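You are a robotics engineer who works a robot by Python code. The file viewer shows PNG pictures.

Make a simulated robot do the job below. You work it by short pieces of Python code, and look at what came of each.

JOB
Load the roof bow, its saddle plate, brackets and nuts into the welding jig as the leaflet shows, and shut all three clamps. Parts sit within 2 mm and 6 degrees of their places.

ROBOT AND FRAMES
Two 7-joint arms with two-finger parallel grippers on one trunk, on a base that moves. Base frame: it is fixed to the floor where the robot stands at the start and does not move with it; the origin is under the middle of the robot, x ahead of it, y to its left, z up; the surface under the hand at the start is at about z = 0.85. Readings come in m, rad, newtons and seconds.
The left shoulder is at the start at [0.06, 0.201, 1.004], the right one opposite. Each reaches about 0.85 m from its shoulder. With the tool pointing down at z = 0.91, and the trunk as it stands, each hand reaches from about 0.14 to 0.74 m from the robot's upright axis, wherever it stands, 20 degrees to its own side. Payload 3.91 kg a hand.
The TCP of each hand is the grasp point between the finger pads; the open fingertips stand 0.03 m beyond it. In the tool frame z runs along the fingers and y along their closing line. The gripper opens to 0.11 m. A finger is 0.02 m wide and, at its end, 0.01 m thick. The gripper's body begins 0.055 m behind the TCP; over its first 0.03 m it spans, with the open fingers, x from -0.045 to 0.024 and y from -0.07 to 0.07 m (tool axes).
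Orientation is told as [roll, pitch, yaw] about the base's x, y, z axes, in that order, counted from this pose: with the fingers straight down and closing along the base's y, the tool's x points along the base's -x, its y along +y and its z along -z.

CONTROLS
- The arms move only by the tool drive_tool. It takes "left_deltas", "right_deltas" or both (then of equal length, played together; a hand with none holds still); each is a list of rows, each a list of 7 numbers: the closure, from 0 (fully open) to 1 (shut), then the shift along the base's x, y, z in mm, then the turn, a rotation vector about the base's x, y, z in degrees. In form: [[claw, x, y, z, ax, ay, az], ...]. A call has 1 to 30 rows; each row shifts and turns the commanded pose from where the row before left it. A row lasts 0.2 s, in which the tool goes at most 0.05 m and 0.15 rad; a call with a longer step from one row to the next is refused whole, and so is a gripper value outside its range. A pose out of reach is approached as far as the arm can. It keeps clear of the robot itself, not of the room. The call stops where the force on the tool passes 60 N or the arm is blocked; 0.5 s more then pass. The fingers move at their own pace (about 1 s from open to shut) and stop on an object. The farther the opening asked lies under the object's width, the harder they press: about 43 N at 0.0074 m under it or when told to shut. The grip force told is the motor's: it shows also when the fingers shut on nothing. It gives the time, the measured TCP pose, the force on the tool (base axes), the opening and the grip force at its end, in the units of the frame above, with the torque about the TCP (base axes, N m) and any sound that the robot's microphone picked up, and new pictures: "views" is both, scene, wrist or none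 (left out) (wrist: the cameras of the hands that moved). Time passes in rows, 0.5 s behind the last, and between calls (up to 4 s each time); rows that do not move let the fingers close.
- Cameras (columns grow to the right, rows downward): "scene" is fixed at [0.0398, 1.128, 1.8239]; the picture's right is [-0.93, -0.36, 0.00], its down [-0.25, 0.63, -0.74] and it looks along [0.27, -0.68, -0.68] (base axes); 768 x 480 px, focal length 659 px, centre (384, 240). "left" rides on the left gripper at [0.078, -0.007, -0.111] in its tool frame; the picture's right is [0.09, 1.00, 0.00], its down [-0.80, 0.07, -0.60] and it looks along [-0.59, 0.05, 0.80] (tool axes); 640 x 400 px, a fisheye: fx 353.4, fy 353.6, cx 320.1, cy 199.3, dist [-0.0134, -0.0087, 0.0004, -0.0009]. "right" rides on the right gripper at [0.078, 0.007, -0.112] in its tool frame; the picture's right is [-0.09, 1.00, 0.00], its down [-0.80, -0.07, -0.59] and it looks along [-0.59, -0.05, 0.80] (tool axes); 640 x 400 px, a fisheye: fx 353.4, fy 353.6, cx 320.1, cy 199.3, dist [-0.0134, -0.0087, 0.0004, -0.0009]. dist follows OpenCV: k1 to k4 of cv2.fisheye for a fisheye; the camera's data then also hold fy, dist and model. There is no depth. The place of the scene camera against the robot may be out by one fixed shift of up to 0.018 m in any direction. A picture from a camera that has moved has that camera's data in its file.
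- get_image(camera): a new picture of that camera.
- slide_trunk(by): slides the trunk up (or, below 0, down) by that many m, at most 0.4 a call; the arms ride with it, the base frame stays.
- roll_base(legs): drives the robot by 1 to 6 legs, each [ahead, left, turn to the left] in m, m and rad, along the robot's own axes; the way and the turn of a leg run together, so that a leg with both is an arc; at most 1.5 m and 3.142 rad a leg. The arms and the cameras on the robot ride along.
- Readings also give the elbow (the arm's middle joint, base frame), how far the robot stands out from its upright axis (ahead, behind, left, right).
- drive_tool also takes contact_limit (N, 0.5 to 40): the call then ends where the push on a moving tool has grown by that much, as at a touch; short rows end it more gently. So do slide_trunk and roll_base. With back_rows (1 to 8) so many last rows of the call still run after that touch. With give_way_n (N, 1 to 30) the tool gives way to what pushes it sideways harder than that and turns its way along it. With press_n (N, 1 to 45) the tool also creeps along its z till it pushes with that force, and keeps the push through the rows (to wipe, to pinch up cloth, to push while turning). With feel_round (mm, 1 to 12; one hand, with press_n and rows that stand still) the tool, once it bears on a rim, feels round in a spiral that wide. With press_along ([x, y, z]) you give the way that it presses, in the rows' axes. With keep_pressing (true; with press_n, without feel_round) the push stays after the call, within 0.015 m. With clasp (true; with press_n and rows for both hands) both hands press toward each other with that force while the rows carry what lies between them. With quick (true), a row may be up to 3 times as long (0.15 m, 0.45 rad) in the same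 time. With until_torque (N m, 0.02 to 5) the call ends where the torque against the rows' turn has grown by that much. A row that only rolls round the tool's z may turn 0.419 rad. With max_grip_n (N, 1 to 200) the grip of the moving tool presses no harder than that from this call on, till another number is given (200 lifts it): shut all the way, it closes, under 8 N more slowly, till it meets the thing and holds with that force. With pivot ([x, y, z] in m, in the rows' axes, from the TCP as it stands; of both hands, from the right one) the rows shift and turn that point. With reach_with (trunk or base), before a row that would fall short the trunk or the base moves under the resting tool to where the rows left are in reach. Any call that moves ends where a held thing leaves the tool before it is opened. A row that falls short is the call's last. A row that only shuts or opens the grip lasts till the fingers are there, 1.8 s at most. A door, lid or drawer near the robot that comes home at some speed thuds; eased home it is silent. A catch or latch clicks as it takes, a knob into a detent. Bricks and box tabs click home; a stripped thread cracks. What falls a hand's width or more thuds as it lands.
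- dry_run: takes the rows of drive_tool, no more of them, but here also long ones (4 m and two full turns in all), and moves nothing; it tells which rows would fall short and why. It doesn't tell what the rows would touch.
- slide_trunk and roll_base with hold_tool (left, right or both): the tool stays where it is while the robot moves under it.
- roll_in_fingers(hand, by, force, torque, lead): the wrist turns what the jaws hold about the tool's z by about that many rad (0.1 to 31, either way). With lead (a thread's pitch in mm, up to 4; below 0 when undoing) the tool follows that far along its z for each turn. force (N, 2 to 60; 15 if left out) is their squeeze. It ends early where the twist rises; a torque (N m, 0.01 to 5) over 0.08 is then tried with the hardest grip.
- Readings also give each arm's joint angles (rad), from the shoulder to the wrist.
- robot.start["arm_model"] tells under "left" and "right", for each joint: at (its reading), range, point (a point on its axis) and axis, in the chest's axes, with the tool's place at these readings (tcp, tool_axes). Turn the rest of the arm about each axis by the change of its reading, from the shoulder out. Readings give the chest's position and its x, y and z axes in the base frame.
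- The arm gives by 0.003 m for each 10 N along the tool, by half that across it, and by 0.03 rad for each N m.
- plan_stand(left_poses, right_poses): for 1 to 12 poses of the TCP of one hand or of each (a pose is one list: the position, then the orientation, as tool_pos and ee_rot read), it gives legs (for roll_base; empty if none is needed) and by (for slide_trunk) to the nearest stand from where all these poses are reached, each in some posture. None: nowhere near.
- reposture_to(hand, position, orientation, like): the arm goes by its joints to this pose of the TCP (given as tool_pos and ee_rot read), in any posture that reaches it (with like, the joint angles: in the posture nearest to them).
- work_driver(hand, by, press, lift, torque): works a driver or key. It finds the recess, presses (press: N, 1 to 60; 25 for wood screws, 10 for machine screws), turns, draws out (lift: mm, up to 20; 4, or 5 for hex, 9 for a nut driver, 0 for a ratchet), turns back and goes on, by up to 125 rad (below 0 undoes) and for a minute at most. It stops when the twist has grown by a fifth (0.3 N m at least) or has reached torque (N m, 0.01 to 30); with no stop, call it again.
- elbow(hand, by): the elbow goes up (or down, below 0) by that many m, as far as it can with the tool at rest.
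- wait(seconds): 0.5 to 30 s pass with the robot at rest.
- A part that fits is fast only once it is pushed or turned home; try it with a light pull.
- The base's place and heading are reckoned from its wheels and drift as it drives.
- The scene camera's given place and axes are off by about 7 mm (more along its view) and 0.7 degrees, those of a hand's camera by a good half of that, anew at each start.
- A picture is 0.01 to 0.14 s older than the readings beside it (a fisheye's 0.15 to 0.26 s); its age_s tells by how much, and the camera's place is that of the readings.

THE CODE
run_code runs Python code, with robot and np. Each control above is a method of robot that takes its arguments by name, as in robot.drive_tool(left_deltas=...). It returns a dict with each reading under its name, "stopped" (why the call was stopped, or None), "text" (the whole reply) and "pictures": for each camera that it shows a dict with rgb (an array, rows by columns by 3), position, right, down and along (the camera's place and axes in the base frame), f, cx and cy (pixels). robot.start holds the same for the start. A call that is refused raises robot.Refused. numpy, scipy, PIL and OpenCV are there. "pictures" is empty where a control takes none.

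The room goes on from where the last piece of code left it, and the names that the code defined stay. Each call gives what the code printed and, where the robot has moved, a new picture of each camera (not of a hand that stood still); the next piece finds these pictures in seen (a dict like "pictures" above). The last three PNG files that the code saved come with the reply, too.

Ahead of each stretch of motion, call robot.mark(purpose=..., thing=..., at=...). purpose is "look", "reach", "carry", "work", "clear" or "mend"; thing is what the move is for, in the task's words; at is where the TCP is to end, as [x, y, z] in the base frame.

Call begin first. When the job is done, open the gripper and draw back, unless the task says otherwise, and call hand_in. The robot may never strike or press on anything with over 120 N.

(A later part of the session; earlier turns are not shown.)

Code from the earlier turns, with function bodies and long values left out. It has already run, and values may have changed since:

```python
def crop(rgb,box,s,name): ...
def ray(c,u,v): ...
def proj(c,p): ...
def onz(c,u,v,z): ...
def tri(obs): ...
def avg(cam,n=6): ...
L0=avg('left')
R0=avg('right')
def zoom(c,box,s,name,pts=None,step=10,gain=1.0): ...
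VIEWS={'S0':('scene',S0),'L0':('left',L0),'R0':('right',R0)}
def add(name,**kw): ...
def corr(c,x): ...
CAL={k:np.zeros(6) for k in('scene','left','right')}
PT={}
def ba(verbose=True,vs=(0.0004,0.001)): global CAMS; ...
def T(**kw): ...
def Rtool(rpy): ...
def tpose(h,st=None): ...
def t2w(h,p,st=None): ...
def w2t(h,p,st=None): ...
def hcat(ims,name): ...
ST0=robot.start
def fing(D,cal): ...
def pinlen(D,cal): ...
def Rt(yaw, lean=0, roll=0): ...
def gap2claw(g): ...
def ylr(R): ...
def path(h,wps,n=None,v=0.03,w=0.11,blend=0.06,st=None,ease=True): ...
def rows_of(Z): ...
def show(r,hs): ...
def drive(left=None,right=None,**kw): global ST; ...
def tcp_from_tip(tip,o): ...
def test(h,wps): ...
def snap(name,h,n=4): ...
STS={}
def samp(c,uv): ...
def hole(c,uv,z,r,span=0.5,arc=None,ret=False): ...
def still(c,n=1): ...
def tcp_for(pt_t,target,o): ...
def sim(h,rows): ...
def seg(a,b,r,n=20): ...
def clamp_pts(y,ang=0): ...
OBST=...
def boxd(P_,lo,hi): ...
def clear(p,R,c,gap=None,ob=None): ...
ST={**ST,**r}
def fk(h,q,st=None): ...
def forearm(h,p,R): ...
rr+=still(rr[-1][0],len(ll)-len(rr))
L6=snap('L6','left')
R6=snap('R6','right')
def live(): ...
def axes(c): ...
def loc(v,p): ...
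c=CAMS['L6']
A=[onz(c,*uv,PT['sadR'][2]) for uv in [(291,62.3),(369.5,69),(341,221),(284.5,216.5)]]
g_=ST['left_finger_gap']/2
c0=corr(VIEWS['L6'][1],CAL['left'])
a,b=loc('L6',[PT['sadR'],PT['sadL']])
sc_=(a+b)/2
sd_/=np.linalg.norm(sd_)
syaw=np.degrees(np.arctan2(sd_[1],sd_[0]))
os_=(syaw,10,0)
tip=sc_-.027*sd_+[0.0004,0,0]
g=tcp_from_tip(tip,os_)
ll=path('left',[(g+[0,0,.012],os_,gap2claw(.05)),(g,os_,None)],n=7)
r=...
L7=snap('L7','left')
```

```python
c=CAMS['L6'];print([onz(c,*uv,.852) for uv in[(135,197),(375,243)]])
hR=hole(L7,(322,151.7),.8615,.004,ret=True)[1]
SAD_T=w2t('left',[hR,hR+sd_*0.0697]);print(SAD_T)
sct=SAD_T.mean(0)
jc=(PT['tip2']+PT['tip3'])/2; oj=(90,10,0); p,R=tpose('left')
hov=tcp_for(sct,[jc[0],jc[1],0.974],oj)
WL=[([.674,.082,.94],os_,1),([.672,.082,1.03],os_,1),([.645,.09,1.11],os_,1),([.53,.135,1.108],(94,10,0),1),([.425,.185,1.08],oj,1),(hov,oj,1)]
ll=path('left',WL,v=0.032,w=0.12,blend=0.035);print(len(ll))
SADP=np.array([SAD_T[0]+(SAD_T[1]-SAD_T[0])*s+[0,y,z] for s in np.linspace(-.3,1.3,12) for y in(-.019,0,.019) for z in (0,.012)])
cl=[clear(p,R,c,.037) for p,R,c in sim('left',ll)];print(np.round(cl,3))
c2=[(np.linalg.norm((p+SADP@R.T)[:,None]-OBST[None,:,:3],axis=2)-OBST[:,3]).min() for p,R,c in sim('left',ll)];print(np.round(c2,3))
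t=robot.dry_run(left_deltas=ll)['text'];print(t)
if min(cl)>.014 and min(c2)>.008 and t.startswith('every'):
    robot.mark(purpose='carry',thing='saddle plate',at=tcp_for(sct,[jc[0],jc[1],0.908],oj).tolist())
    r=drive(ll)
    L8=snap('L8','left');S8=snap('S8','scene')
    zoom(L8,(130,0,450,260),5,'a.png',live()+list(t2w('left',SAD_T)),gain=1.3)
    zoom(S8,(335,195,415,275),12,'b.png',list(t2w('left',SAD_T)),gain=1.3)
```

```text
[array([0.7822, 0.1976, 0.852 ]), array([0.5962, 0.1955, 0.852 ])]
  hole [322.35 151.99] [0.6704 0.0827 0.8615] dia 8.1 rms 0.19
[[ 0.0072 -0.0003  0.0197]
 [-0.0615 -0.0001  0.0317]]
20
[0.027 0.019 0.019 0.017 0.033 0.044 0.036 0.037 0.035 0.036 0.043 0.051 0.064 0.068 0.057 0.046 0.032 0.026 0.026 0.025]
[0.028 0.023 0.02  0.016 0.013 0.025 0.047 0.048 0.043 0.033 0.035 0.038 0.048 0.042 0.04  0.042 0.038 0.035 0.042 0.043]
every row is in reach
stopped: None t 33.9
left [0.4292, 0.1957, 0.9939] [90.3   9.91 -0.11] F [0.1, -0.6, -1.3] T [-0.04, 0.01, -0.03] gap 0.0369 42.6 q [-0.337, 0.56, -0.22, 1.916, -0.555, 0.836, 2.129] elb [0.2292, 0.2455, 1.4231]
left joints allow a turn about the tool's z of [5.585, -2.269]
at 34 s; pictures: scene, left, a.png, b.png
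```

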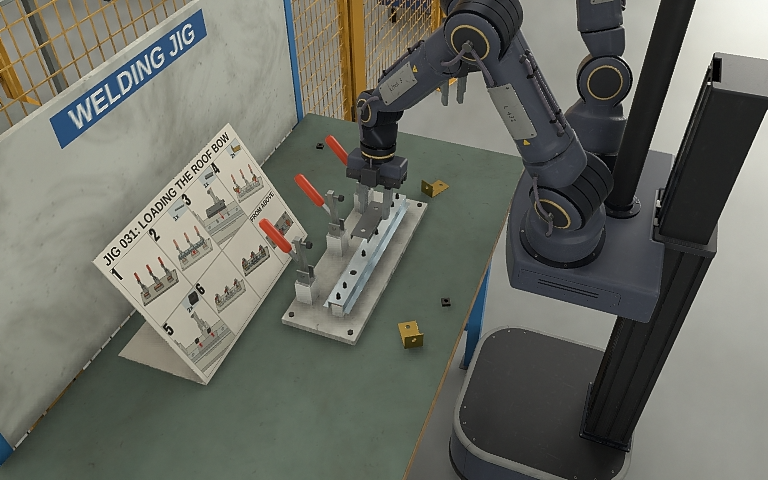

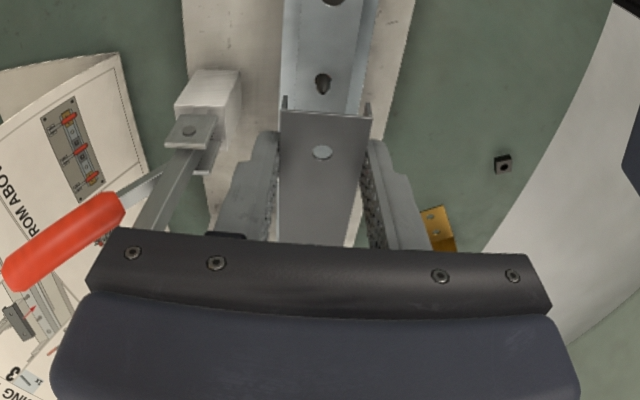

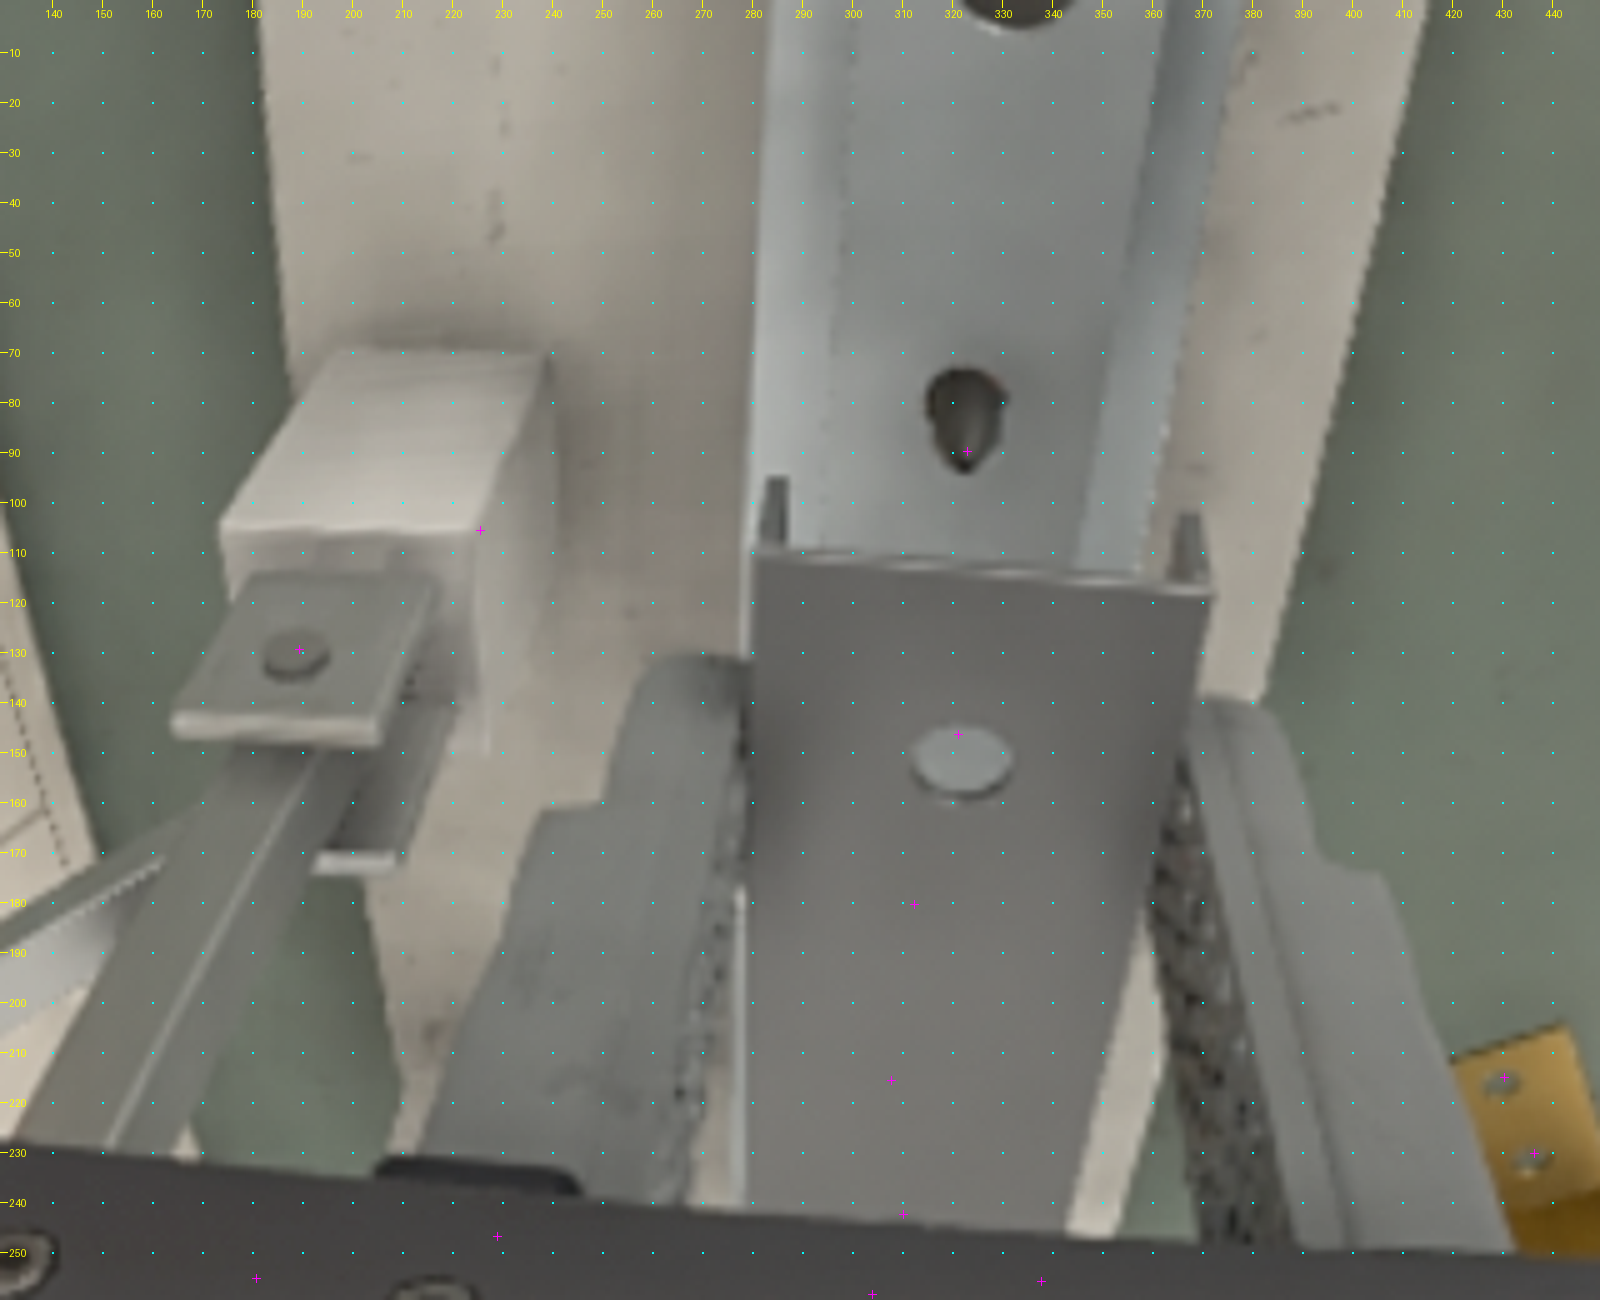

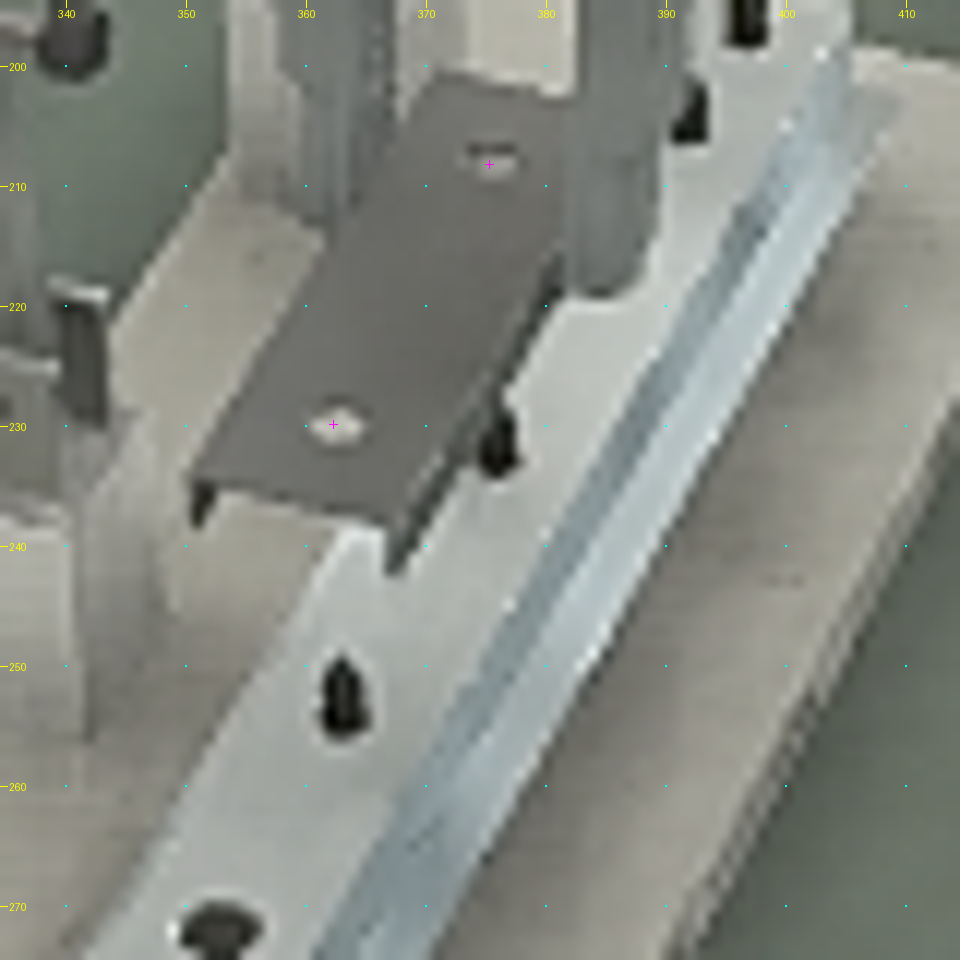

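```python
r=robot.get_image(camera='left');print(r.keys(),r['text'][:600])
CT={}
for h,c in(('left',L0),('right',R0)):
    o_,R_=tpose(h,ST0); CT[h]=((c['position']-o_)@R_,R_.T@axes(c))
def cam2tool(h,c):
    A=axes(c)@np.linalg.inv(CT[h][1]);u,_,vt=np.linalg.svd(A);A=u@vt
    return c['position']-A@CT[h][0],A
for v,(h,c) in VIEWS.items():
    if h!='scene' and v in STS:
        p,A=cam2tool(h,c);p2,A2=tpose(h,STS[v]);print(v,(p-p2)*1000,ylr(A)-ylr(A2))
zoom(CAMS['L8'],(400,140,530,250),8,'a.png',live())
```

```text
dict_keys(['stopped', 'text', 'taken', 'pictures']) taken
R1 [0.0217 1.0062 0.8198] [ 0.2796  0.1261 -0.211 ]
L1 [ 0.0424 -0.9807 -0.7941] [ 0.2529  0.0776 -0.0717]
R2 [1.5215 0.7118 0.8242] [ 0.2481  0.0697 -0.1214]
R3 [-1.0956  2.2547  1.1587] [0.0415 0.1389 0.0614]
L3 [ 0.2889 -0.7348 -1.527 ] [ 0.2458  0.0861 -0.1058]
R4 [-2.9367  1.6894  1.5171] [ 0.0199  0.1121 -0.0231]
L4 [ 0.5727 -0.4383 -1.4389] [ 0.2531  0.078  -0.112 ]
R5 [-0.6992 -0.0369  1.5433] [ 0.2416  0.135  -0.1051]
L5 [ 1.7721 -0.4196 -1.9141] [ 0.2303  0.0756 -0.1727]
L6 [-0.4902  1.3712 -1.541 ] [ 0.2084 -0.1504 -0.0179]
R6 [-3.1199  1.1686  0.1318] [ 0.0596  0.1381 -0.2068]
L7 [ 1.0013 -0.0154 -0.6471] [ 0.1584 -0.104  -0.1246]
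L8 [0.299  1.3688 1.1418] [ 0.161   0.0873 -0.1994]
at 34 s; pictures: a.png
```

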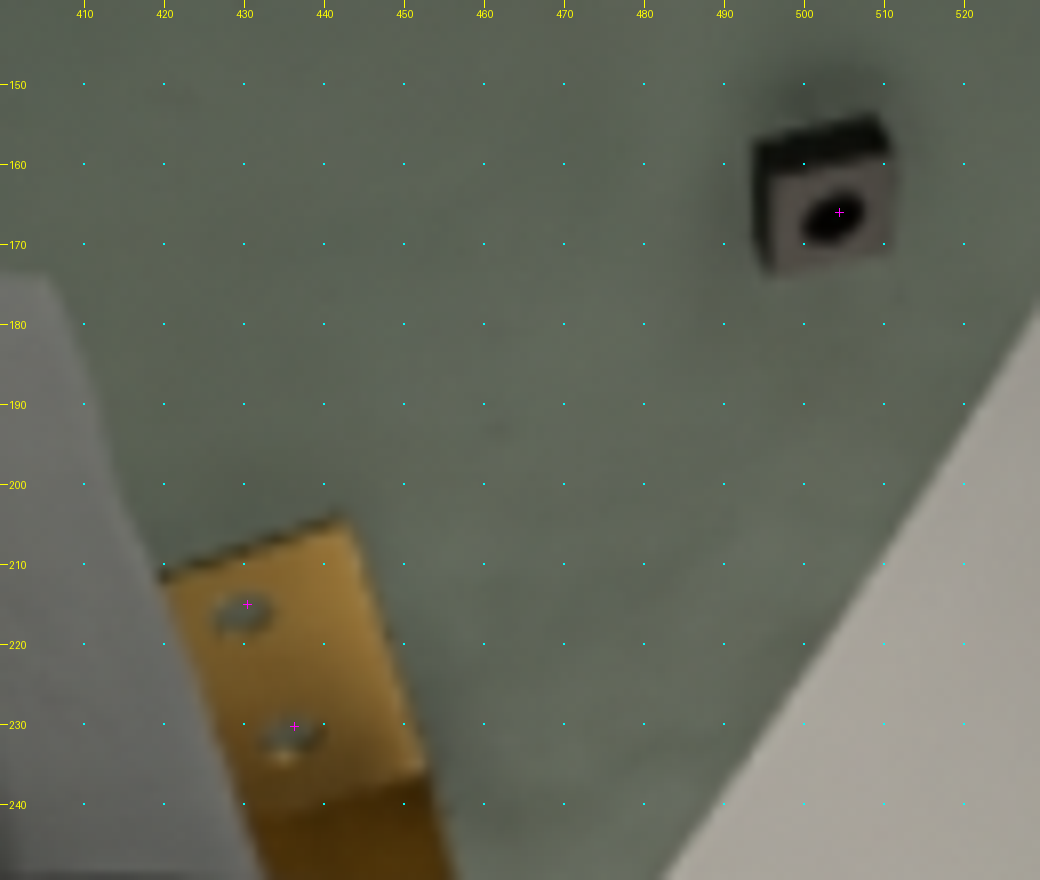

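```python
STS['L0']=ST0;STS['R0']=ST0
def repose(h,c,st):
    c=dict(c);o_,R_=tpose(h,st);c['position']=o_+R_@CT[h][0];c['right'],c['down'],c['along']=(R_@CT[h][1]).T;return c
RAW=dict(VIEWS)
for v,(h,c) in RAW.items():
    if h!='scene': VIEWS[v]=(h,repose(h,c,STS[v]))
def snap(name,h,n=4):
    c=avg(h,n); RAW[name]=(h,c); STS[name]=dict(ST)
    if h!='scene': c=repose(h,c,ST)
    VIEWS[name]=(h,c); CAMS[name]=corr(c,CAL[h]); return CAMS[name]
add('tip2',L8=(322.3,92.3));add('pivM',L8=(188.7,130));add('postM',L8=(224.7,106.5));add('nut1',L8=(503.7,166.7));add('brB0',L8=(429.6,216.4));add('brB1',L8=(435.7,231.8))
add('hvs0',L8=hole(CAMS['L8'],(322.3,152),.974,.004,span=.3),S8=(375.4,208))
add('sadR',L7=(322.35,152));add('boltFR',L7=(622,158))
ba(['tip','hvs','nut','br','piv','sad','sb'],vs=(0.0007,0.003))
for v in VIEWS:
    if v[0]!='S':
        p=tpose(VIEWS[v][0],STS[v])[0];print(v,((loc(v,p)-p)*1000).round(1))
```

```text
hole [321.94 151.29] [0.429  0.1941 0.974 ] dia 7.7 rms 0.23
scene [  3.9  -7.1 -23.9  -8.3  -7.2   8.8] sd [3.  2.9 3.1 2.  2.1 2.2]
left [-0.8  0.9 -2.5 -1.   4.3 -7.2] sd [0.5 0.5 0.7 2.3 1.7 1.7]
right [ 5.3 -1.3  3.7  2.5  3.6 -3.6] sd [0.4 0.5 0.7 2.1 1.9 1.8]
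tip0 [0.4293 0.0683 0.9193] [0.5 0.5 0.7] {'S0': (0.0, -0.0), 'L0': (-0.1, 0.0), 'R0': (0.6, 0.1), 'L1': (-0.2, -0.2), 'L3': (-0.1, -0.1), 'L5': (-0.2, -0.2), 'R6': (-0.5, -0.0)}
tip1 [0.4296 0.0982 0.9194] [0.5 0.5 0.7] {'S0': (0.0, 0.2), 'L0': (-0.7, -0.1), 'R0': (0.2, 0.3), 'L1': (0.1, -0.1), 'L3': (0.1, 0.0), 'L5': (0.1, -0.1)}
tip2 [0.4297 0.1931 0.9196] [0.4 0.4 0.7] {'S0': (0.0, -0.1), 'L0': (-0.2, 0.1), 'R0': (0.1, 0.0), 'L1': (0.5, -0.1), 'L3': (0.5, -0.0), 'R4': (0.0, 0.0), 'L5': (0.5, -0.1), 'L8': (0.1, -0.5)}
tip3 [0.4299 0.263  0.9194] [0.5 0.4 0.7] {'S0': (-0.0, 0.0), 'L0': (-0.3, -0.0), 'R0': (-0.1, -0.2), 'L1': (0.0, -0.1), 'L3': (0.0, 0.0), 'R5': (-0.1, 0.5), 'L5': (0.0, -0.0)}
tip4 [0.4298 0.3579 0.9194] [0.6 0.5 0.7] {'S0': (-0.1, 0.0), 'L0': (0.1, 0.3), 'R0': (-0.4, -0.6), 'L1': (-0.1, -0.1), 'L3': (-0.1, -0.0), 'R5': (0.0, 0.3), 'L5': (-0.1, 0.0)}
tip5 [0.4296 0.3879 0.9193] [0.6 0.5 0.7] {'S0': (-0.0, 0.1), 'L0': (0.4, -0.1), 'R0': (-0.2, -0.4), 'L1': (-0.1, 0.1), 'L3': (-0.2, 0.2), 'R5': (0.3, 0.0), 'L5': (-0.1, 0.3)}
sadR [0.67   0.082  0.8612] [0.6 0.6 0.9] {'S0': (0.1, 0.1), 'R0': (0.2, 0.3), 'L6': (0.1, 0.1), 'R6': (-0.0, -0.0), 'L7': (-0.1, -0.1)}
brA_top1 [ 0.4083 -0.0411  0.8838] [0.5 0.5 0.7] {'S0': (-0.0, 0.2), 'L0': (-0.1, -0.1), 'R0': (0.1, -0.4), 'R1': (-0.1, 0.2), 'R6': (0.1, 0.0)}
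nut2 [ 0.7133 -0.1208  0.8551] [1.4 1.1 1.5] {'L0': (0.2, -0.1), 'R0': (-0.0, 0.0), 'S1': (0.0, -0.3)}
brB0 [0.2965 0.3645 0.8502] [0.6 0.5 0.8] {'L1': (0.1, 0.1), 'S0': (0.2, -0.0), 'L3': (0.0, 0.1), 'R3': (0.1, -0.1), 'R5': (-0.0, 0.1), 'L8': (0.1, -0.1)}
brA1 [ 0.3842 -0.0509  0.8502] [0.5 0.6 1. ] {'R1': (-0.0, -0.0), 'R0': (0.0, -0.0), 'R2': (-0.0, 0.0)}
sadL [0.657  0.1505 0.8614] [0.6 0.6 0.8] {'R1': (0.3, -0.1), 'L0': (0.1, 0.2), 'R3': (0.0, -0.4), 'R5': (-0.1, -0.0), 'L6': (-0.1, 0.0), 'R6': (-0.1, 0.1)}
brA0 [ 0.3713 -0.0781  0.8503] [0.5 0.6 1. ] {'R2': (-0.0, -0.1), 'R0': (-0.2, 0.0), 'R6': (-0.3, 0.1)}
brB1 [0.2802 0.3897 0.8503] [0.7 0.6 1. ] {'R3': (-0.0, 0.2), 'L1': (-0.0, -0.1), 'L8': (-0.0, -0.1)}
nut1 [0.2463 0.2798 0.8566] [0.7 0.7 1. ] {'R3': (0.0, -0.1), 'S0': (0.2, 0.0), 'R5': (-0.2, -0.2), 'L8': (-0.0, 0.3)}
sadc [0.6346 0.1666 0.8615] [0.6 0.6 0.9] {'R3': (-0.1, 0.2), 'L0': (0.0, -0.2), 'L6': (0.1, -0.2)}
pivM [0.5049 0.2157 0.9338] [0.8 1.  1.3] {'R3': (0.2, -0.0), 'R0': (-0.4, -0.0), 'R5': (-0.1, -0.3), 'L8': (-0.1, 0.4)}
sb5 [0.43   0.3155 0.9057] [0.6 0.6 0.9] {'R5': (-0.1, 0.1), 'L5': (-0.0, -0.1)}
hvs0 [0.4293 0.1926 0.9736] [0.5 0.7 0.9] {'L8': (-0.0, 0.0), 'S8': (0.1, 0.0)}
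L0 [-0.  -0.3 -1.2]
R0 [ 0.4 -0.4  0. ]
R1 [ 0.1 -0.3 -0.1]
L1 [ 0.  -0.1  0.2]
R2 [ 0.  -0.4  0.1]
R3 [-0.2  0.1  0.3]
L3 [0.2 0.1 0.5]
R4 [ 0.1 -0.2 -0.2]
L4 [-0.  0.  0.]
R5 [0.1 0.5 0.2]
L5 [-0.4  0.  -0.1]
L6 [0.8 0.5 0.6]
R6 [ 0.1 -0.5 -0.2]
L7 [-0.5  0.8  0.6]
L8 [-0.3 -0.1 -0.5]
at 34 s; pictures: none, as the robot has not moved
```

```python
ll=[[1,0.2,0.25,-5,0,0,-.15],[1,0.2,0.25,-5,0,0,-.15]]+[[1,0,0,-5,0,0,0]]*8+[[1,0,0,-3,0,0,0]]*4+[[1,0,0,-2,0,0,0]]*4
r=drive(ll,contact_limit=8)
print(t2w('left',SAD_T))
L9=snap('L9','left');S9=snap('S9','scene')
hcat([zoom(L9,(240,60,410,260),5,None,[PT['tip2']],gain=1.3),zoom(S9,(335,205,415,285),12,None,[PT['tip2']*[1,1,0]+[0,0,.9072],PT['tip3']*[1,1,0]+[0,0,.9072]],gain=1.3)],'a.png')
```

```text
stopped: stopped in row 15 (left hand): the force on the tool changed by as much as was asked; the commanded pose now lies on the row's line, as far along as the tool got t 37.4
left [0.4306, 0.1961, 0.9388] [89.84 10.08  0.11] F [-0.4, -1.1, -0.5] T [0.08, 0.02, 0.02] gap 0.0369 43.0 q [-0.316, 0.703, -0.26, 1.93, -0.592, 0.674, 2.171] elb [0.2686, 0.2267, 1.4003]
left joints allow a turn about the tool's z of [5.585, -2.269]
stopped in row 15 (left hand) the force on the tool changed by as much as was asked; the commanded pose now lies on the row's line, as far along as the tool got
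[[0.4308 0.1925 0.9182]
 [0.4309 0.2622 0.9183]]
at 37 s; pictures: scene, left, a.png
```

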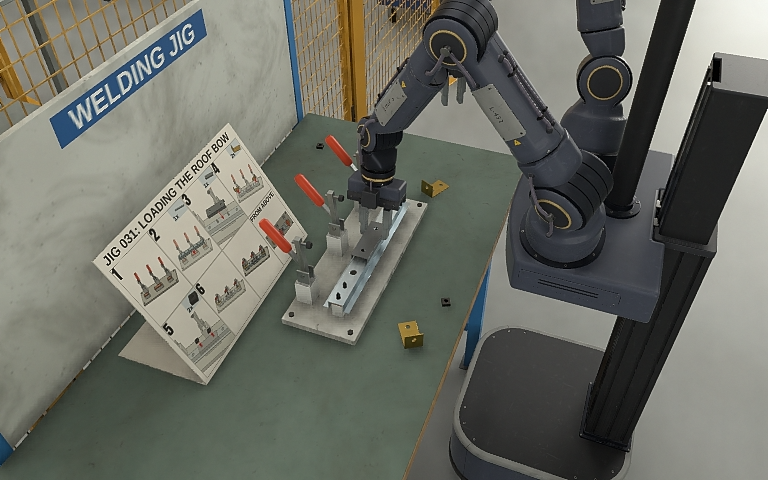

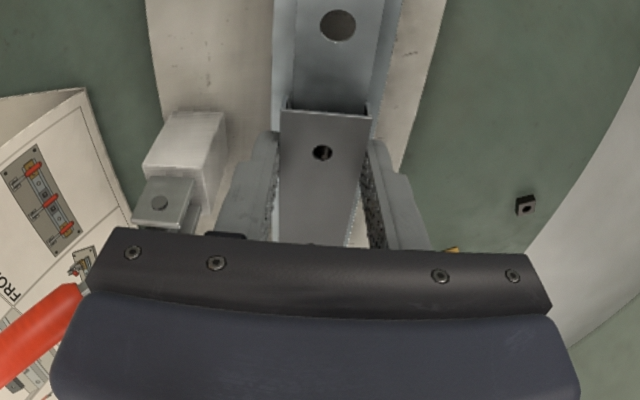

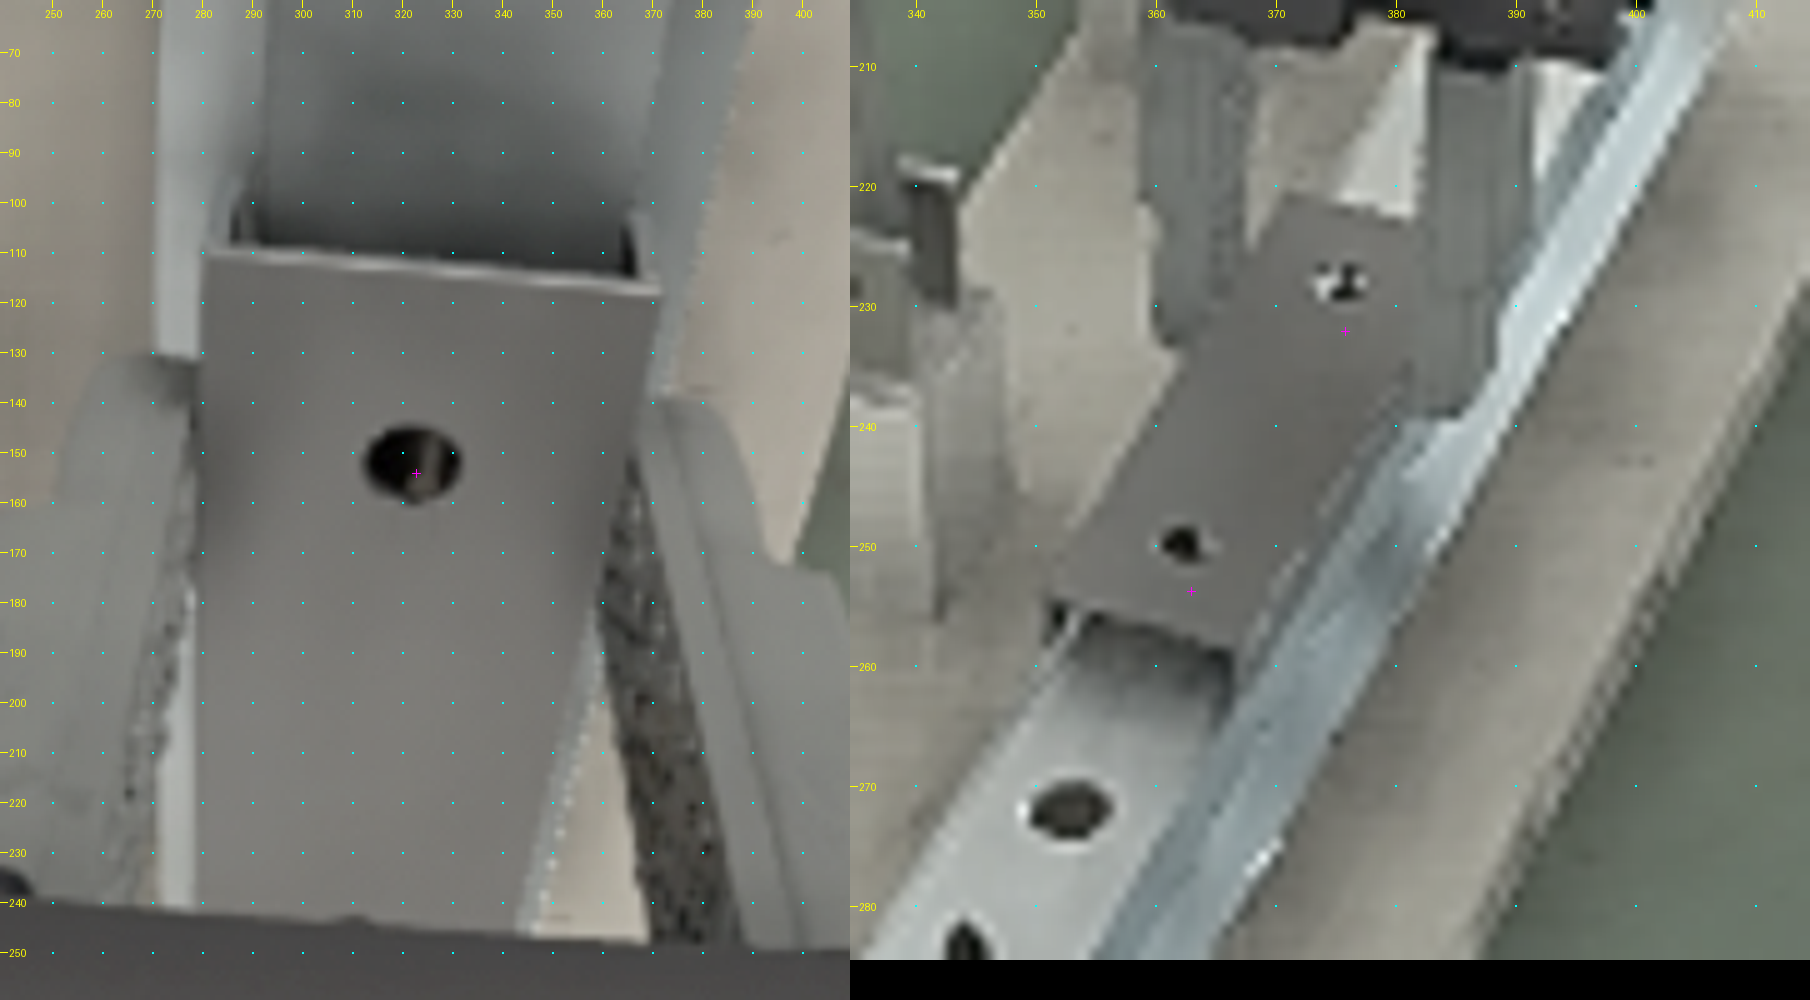

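```python
hcat([zoom(CAMS['L9'],(270,70,385,170),9,None,gain=1.5),zoom(CAMS['L8'],(270,70,385,170),9,None,gain=1.5)],'a.png')
for v in (60,75,88):
    a=L9['rgb'][v-1:v+2].mean((0,2));print(v,dict(zip(range(286,299),a[286:299].round().astype(int).tolist())),dict(zip(range(362,378),a[362:378].round().astype(int).tolist())))
a=L8['rgb'][96:99].mean((0,2));print(dict(zip(range(278,292),a[278:292].round().astype(int).tolist())))
a=L8['rgb'][103:106].mean((0,2));print(dict(zip(range(360,374),a[360:374].round().astype(int).tolist())))
```

```text
60 {286: 118, 287: 115, 288: 113, 289: 113, 290: 111, 291: 109, 292: 105, 293: 92, 294: 84, 295: 81, 296: 84, 297: 86, 298: 86} {362: 103, 363: 104, 364: 105, 365: 106, 366: 107, 367: 108, 368: 108, 369: 109, 370: 108, 371: 108, 372: 108, 373: 104, 374: 95, 375: 87, 376: 89, 377: 91}
75 {286: 111, 287: 108, 288: 106, 289: 104, 290: 103, 291: 102, 292: 95, 293: 81, 294: 81, 295: 82, 296: 84, 297: 84, 298: 84} {362: 102, 363: 104, 364: 106, 365: 108, 366: 109, 367: 110, 368: 110, 369: 111, 370: 108, 371: 102, 372: 96, 373: 93, 374: 95, 375: 96, 376: 98, 377: 99}
88 {286: 94, 287: 90, 288: 88, 289: 86, 290: 83, 291: 81, 292: 75, 293: 72, 294: 76, 295: 78, 296: 78, 297: 77, 298: 77} {362: 86, 363: 88, 364: 90, 365: 92, 366: 94, 367: 94, 368: 91, 369: 89, 370: 91, 371: 92, 372: 93, 373: 95, 374: 96, 375: 98, 376: 99, 377: 102}
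{278: 108, 279: 128, 280: 152, 281: 157, 282: 142, 283: 93, 284: 67, 285: 66, 286: 68, 287: 96, 288: 141, 289: 143, 290: 141, 291: 140}
{360: 104, 361: 105, 362: 108, 363: 108, 364: 101, 365: 87, 366: 72, 367: 75, 368: 76, 369: 78, 370: 107, 371: 127, 372: 135, 373: 135}
at 37 s; pictures: none, as the robot has not moved
```

```python
r=drive([[1,-1.3,0.2,0.3,0,0,0]])
print(t2w('left',SAD_T))
L10=snap('L10','left')
for v in (45,60,75):
    a=L10['rgb'][v-1:v+2].mean((0,2));print(v,dict(zip(range(284,297),a[284:297].round().astype(int).tolist())),dict(zip(range(364,380),a[364:380].round().astype(int).tolist())))
zoom(L10,(270,70,385,170),9,'a2.png',gain=1.5)
```

```text
stopped: None t 37.9
left [0.4297, 0.196, 0.9404] [89.73  9.97  0.  ] F [0.1, 0.2, -1.1] T [-0.01, 0.02, -0.02] gap 0.0369 43.1 q [-0.316, 0.7, -0.26, 1.937, -0.592, 0.668, 2.171] elb [0.2665, 0.2285, 1.4]
left joints allow a turn about the tool's z of [5.585, -2.269]
[[0.4299 0.1923 0.9198]
 [0.4302 0.262  0.9198]]
45 {284: 117, 285: 115, 286: 115, 287: 114, 288: 113, 289: 112, 290: 111, 291: 111, 292: 109, 293: 106, 294: 104, 295: 103, 296: 103} {364: 104, 365: 104, 366: 105, 367: 104, 368: 105, 369: 104, 370: 104, 371: 105, 372: 105, 373: 106, 374: 106, 375: 104, 376: 96, 377: 85, 378: 84, 379: 86}
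60 {284: 121, 285: 118, 286: 116, 287: 113, 288: 111, 289: 110, 290: 109, 291: 108, 292: 102, 293: 86, 294: 83, 295: 87, 296: 88} {364: 106, 365: 107, 366: 108, 367: 108, 368: 108, 369: 108, 370: 108, 371: 108, 372: 107, 373: 92, 374: 87, 375: 88, 376: 90, 377: 91, 378: 92, 379: 93}
75 {284: 117, 285: 113, 286: 109, 287: 106, 288: 105, 289: 103, 290: 101, 291: 98, 292: 90, 293: 80, 294: 84, 295: 86, 296: 86} {364: 105, 365: 107, 366: 107, 367: 108, 368: 109, 369: 108, 370: 103, 371: 92, 372: 91, 373: 93, 374: 95, 375: 96, 376: 97, 377: 99, 378: 101, 379: 102}
at 38 s; pictures: scene, a2.png
```

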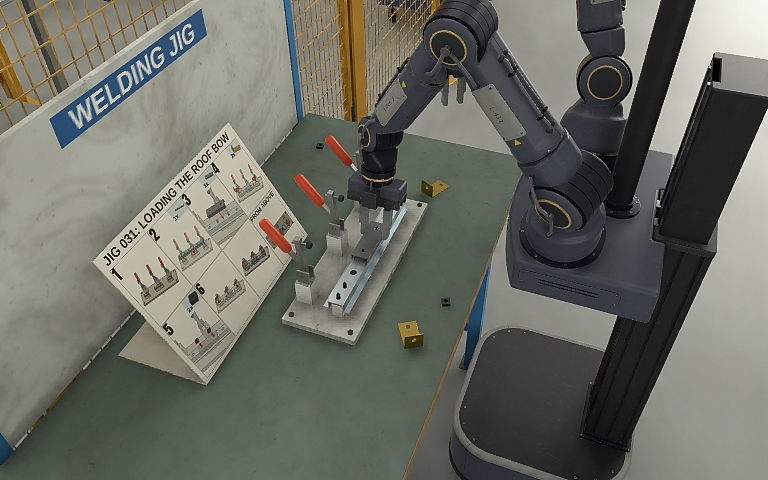

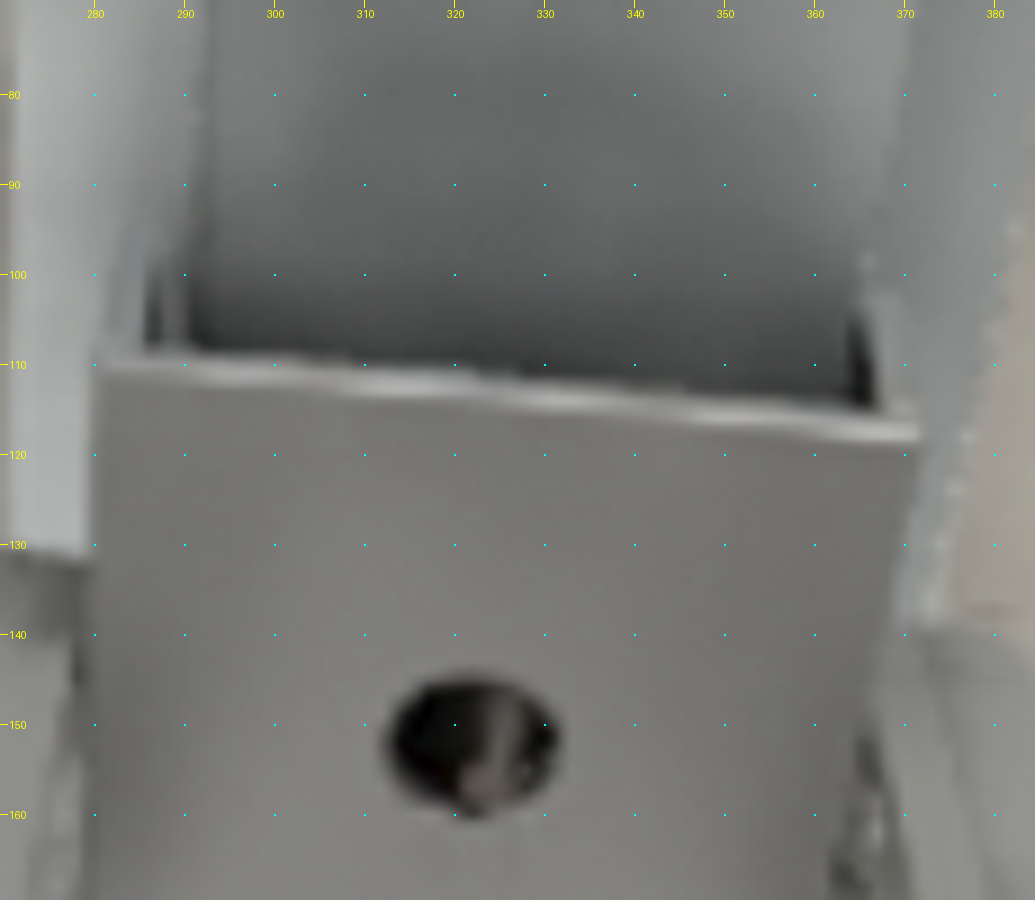

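```python
r=drive([[1,-1.2,0.0,0.0,0,0,0.1]])
L11=snap('L11','left')
for v in (45,60,75):
    a=L11['rgb'][v-1:v+2].mean((0,2));print(v,dict(zip(range(284,297),a[284:297].round().astype(int).tolist())),dict(zip(range(364,380),a[364:380].round().astype(int).tolist())))
zoom(L11,(270,70,385,170),9,'a3.png',gain=1.5)
```

```text
stopped: None t 38.4
left [0.4284, 0.196, 0.9404] [89.73 10.03 -0.11] F [0.9, 0.1, -0.3] T [-0.03, -0.02, -0.01] gap 0.0369 43.1 q [-0.318, 0.696, -0.264, 1.943, -0.595, 0.665, 2.175] elb [0.2637, 0.226, 1.4014]
left joints allow a turn about the tool's z of [5.585, -2.269]
45 {284: 115, 285: 115, 286: 113, 287: 112, 288: 111, 289: 107, 290: 102, 291: 98, 292: 98, 293: 98, 294: 97, 295: 97, 296: 97} {364: 102, 365: 102, 366: 102, 367: 102, 368: 101, 369: 101, 370: 102, 371: 102, 372: 91, 373: 81, 374: 79, 375: 82, 376: 84, 377: 84, 378: 85, 379: 87}
60 {284: 116, 285: 114, 286: 113, 287: 110, 288: 106, 289: 99, 290: 87, 291: 85, 292: 88, 293: 87, 294: 88, 295: 88, 296: 88} {364: 102, 365: 103, 366: 103, 367: 103, 368: 102, 369: 100, 370: 89, 371: 85, 372: 86, 373: 87, 374: 89, 375: 91, 376: 92, 377: 93, 378: 95, 379: 96}
75 {284: 116, 285: 113, 286: 113, 287: 112, 288: 102, 289: 91, 290: 81, 291: 83, 292: 85, 293: 85, 294: 85, 295: 85, 296: 84} {364: 105, 365: 106, 366: 104, 367: 97, 368: 87, 369: 86, 370: 88, 371: 91, 372: 92, 373: 94, 374: 96, 375: 98, 376: 100, 377: 102, 378: 103, 379: 104}
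at 38 s; pictures: scene, a3.png
```

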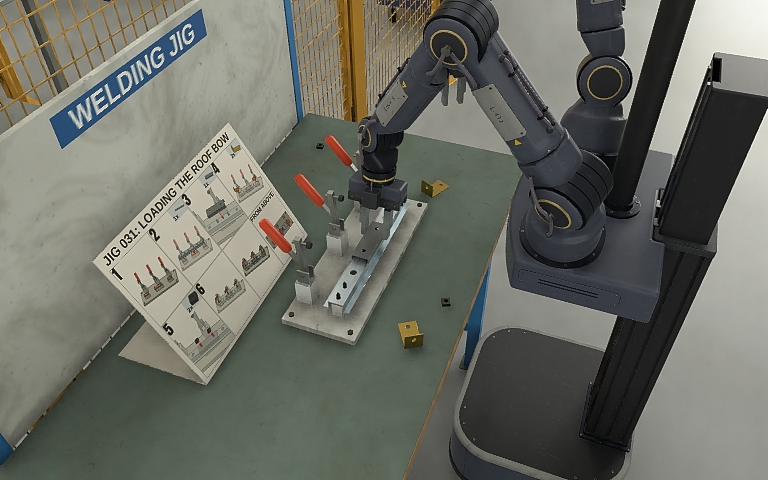

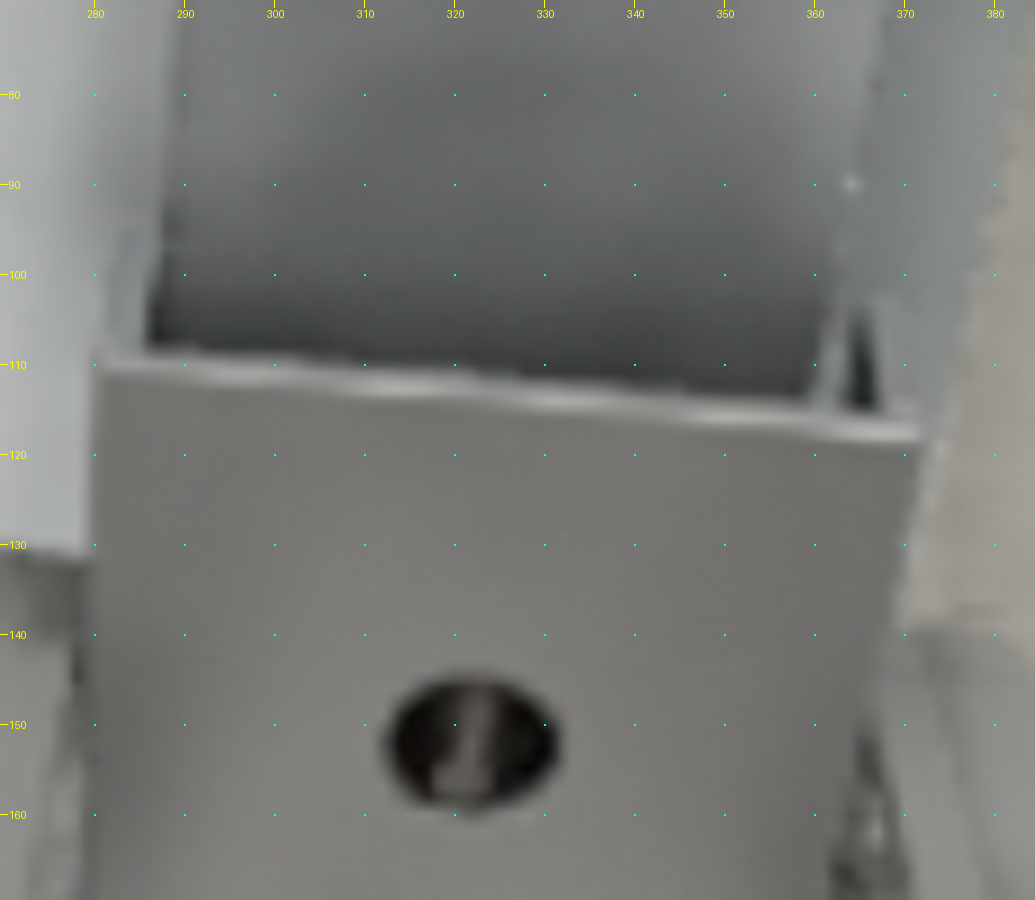

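```python
r=drive([[1,0,0,-2,0,0,0]]*8,contact_limit=10)
print(t2w('left',SAD_T))
L12=snap('L12','left');S12=snap('S12','scene')
hcat([zoom(L12,(240,60,410,260),5,None,[PT['tip2']],gain=1.3),zoom(S12,(335,205,415,285),12,None,[PT['tip2']*[1,1,0]+[0,0,.9072],PT['tip3']*[1,1,0]+[0,0,.9072]],gain=1.3)],'a.png')
```

```text
stopped: stopped in row 4 (left hand): the force on the tool changed by as much as was asked; the commanded pose now lies on the row's line, as far along as the tool got t 39.7
left [0.4285, 0.1962, 0.9399] [89.9  10.14 -0.23] F [0.7, 0.5, 0.3] T [-0.02, 0.0, -0.01] gap 0.0369 43.5 q [-0.323, 0.698, -0.269, 1.944, -0.597, 0.66, 2.18] elb [0.2686, 0.2225, 1.401]
left joints allow a turn about the tool's z of [5.585, -2.269]
stopped in row 4 (left hand) the force on the tool changed by as much as was asked; the commanded pose now lies on the row's line, as far along as the tool got
[[0.4288 0.1926 0.9193]
 [0.4289 0.2623 0.9195]]
at 40 s; pictures: scene, a.png
```

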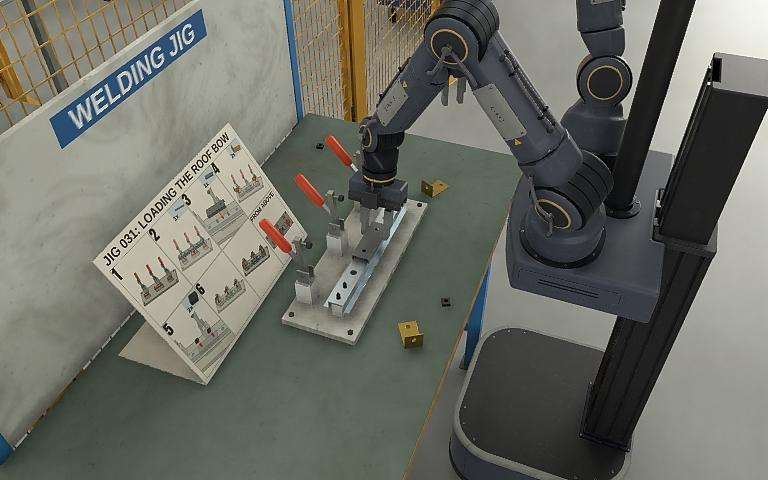

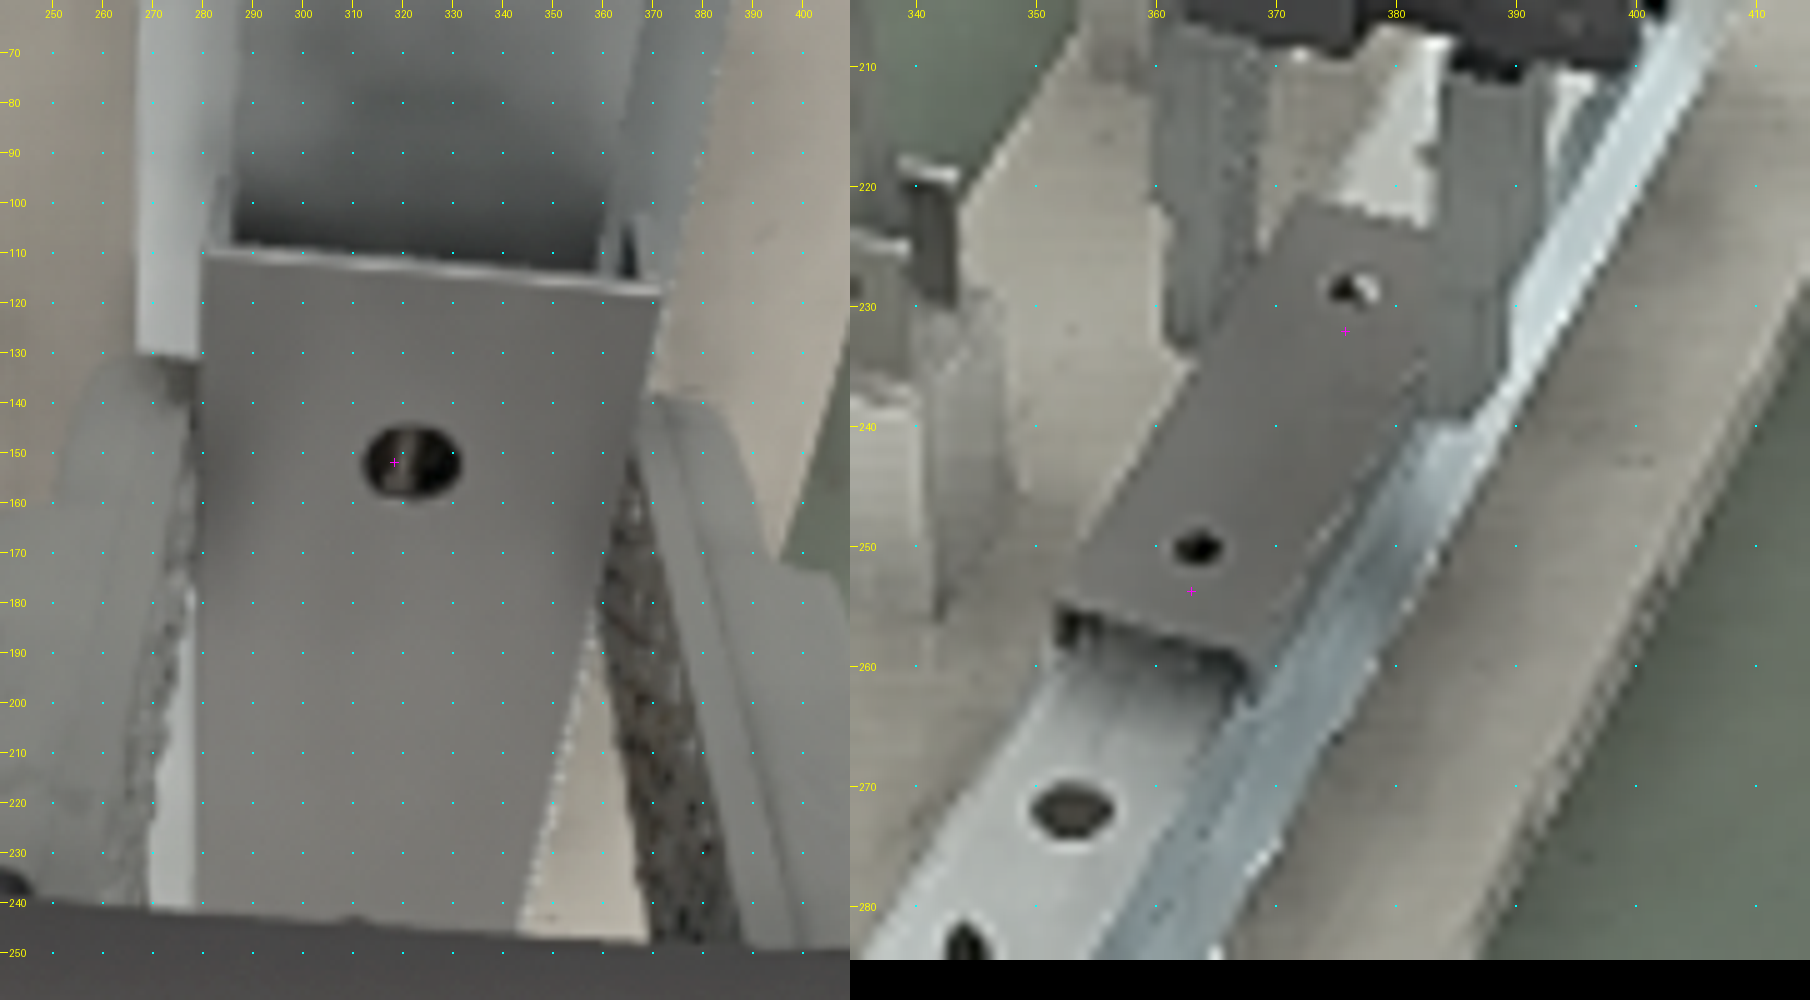

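```python
r=drive([[1,0.22,0,0,0,0,0]]*7+still(1.0,7),press_n=5,press_along=[0,0,-1])
print(r['text'][:300])
print(t2w('left',SAD_T))
L13=snap('L13','left');S13=snap('S13','scene')
hcat([zoom(L13,(240,60,410,260),5,None,[PT['tip2']],gain=1.3),zoom(S13,(335,205,415,285),12,None,[PT['tip2']*[1,1,0]+[0,0,.9072],PT['tip3']*[1,1,0]+[0,0,.9072]],gain=1.3)],'a.png')
```

```text
stopped: None t 42.9
left [0.4274, 0.195, 0.9278] [89.84 10.14 -0.17] F [0.6, 1.6, -0.2] T [0.01, 0.01, -0.03] gap 0.0369 43.1 q [-0.321, 0.728, -0.276, 1.939, -0.6, 0.635, 2.187] elb [0.276, 0.2213, 1.3988]
left_mean force [0.0, 1.07, -0.66]
right_mean force [-0.02, -0.12, -0.01]
left joints allow a turn about the tool's z of [5.585, -2.269]
t: 42.9
left_tool_pos: [0.4274, 0.195, 0.9278]
left_ee_rot: [-0.003, -0.177, 1.568]
left_force: [0.6, 1.6, -0.2]
left_mean force: [0.0, 1.07, -0.66]
left_torque: [0.01, 0.01, -0.03]
left_finger_gap: 0.0369
left_grip_force: 43.1
left_joint angles: [-0.321, 0.728, -0.276, 1.939, -0.6, 0.635, 2.187]
le
[[0.4277 0.1914 0.9072]
 [0.4278 0.2611 0.9074]]
at 43 s; pictures: scene, left, a.png
```

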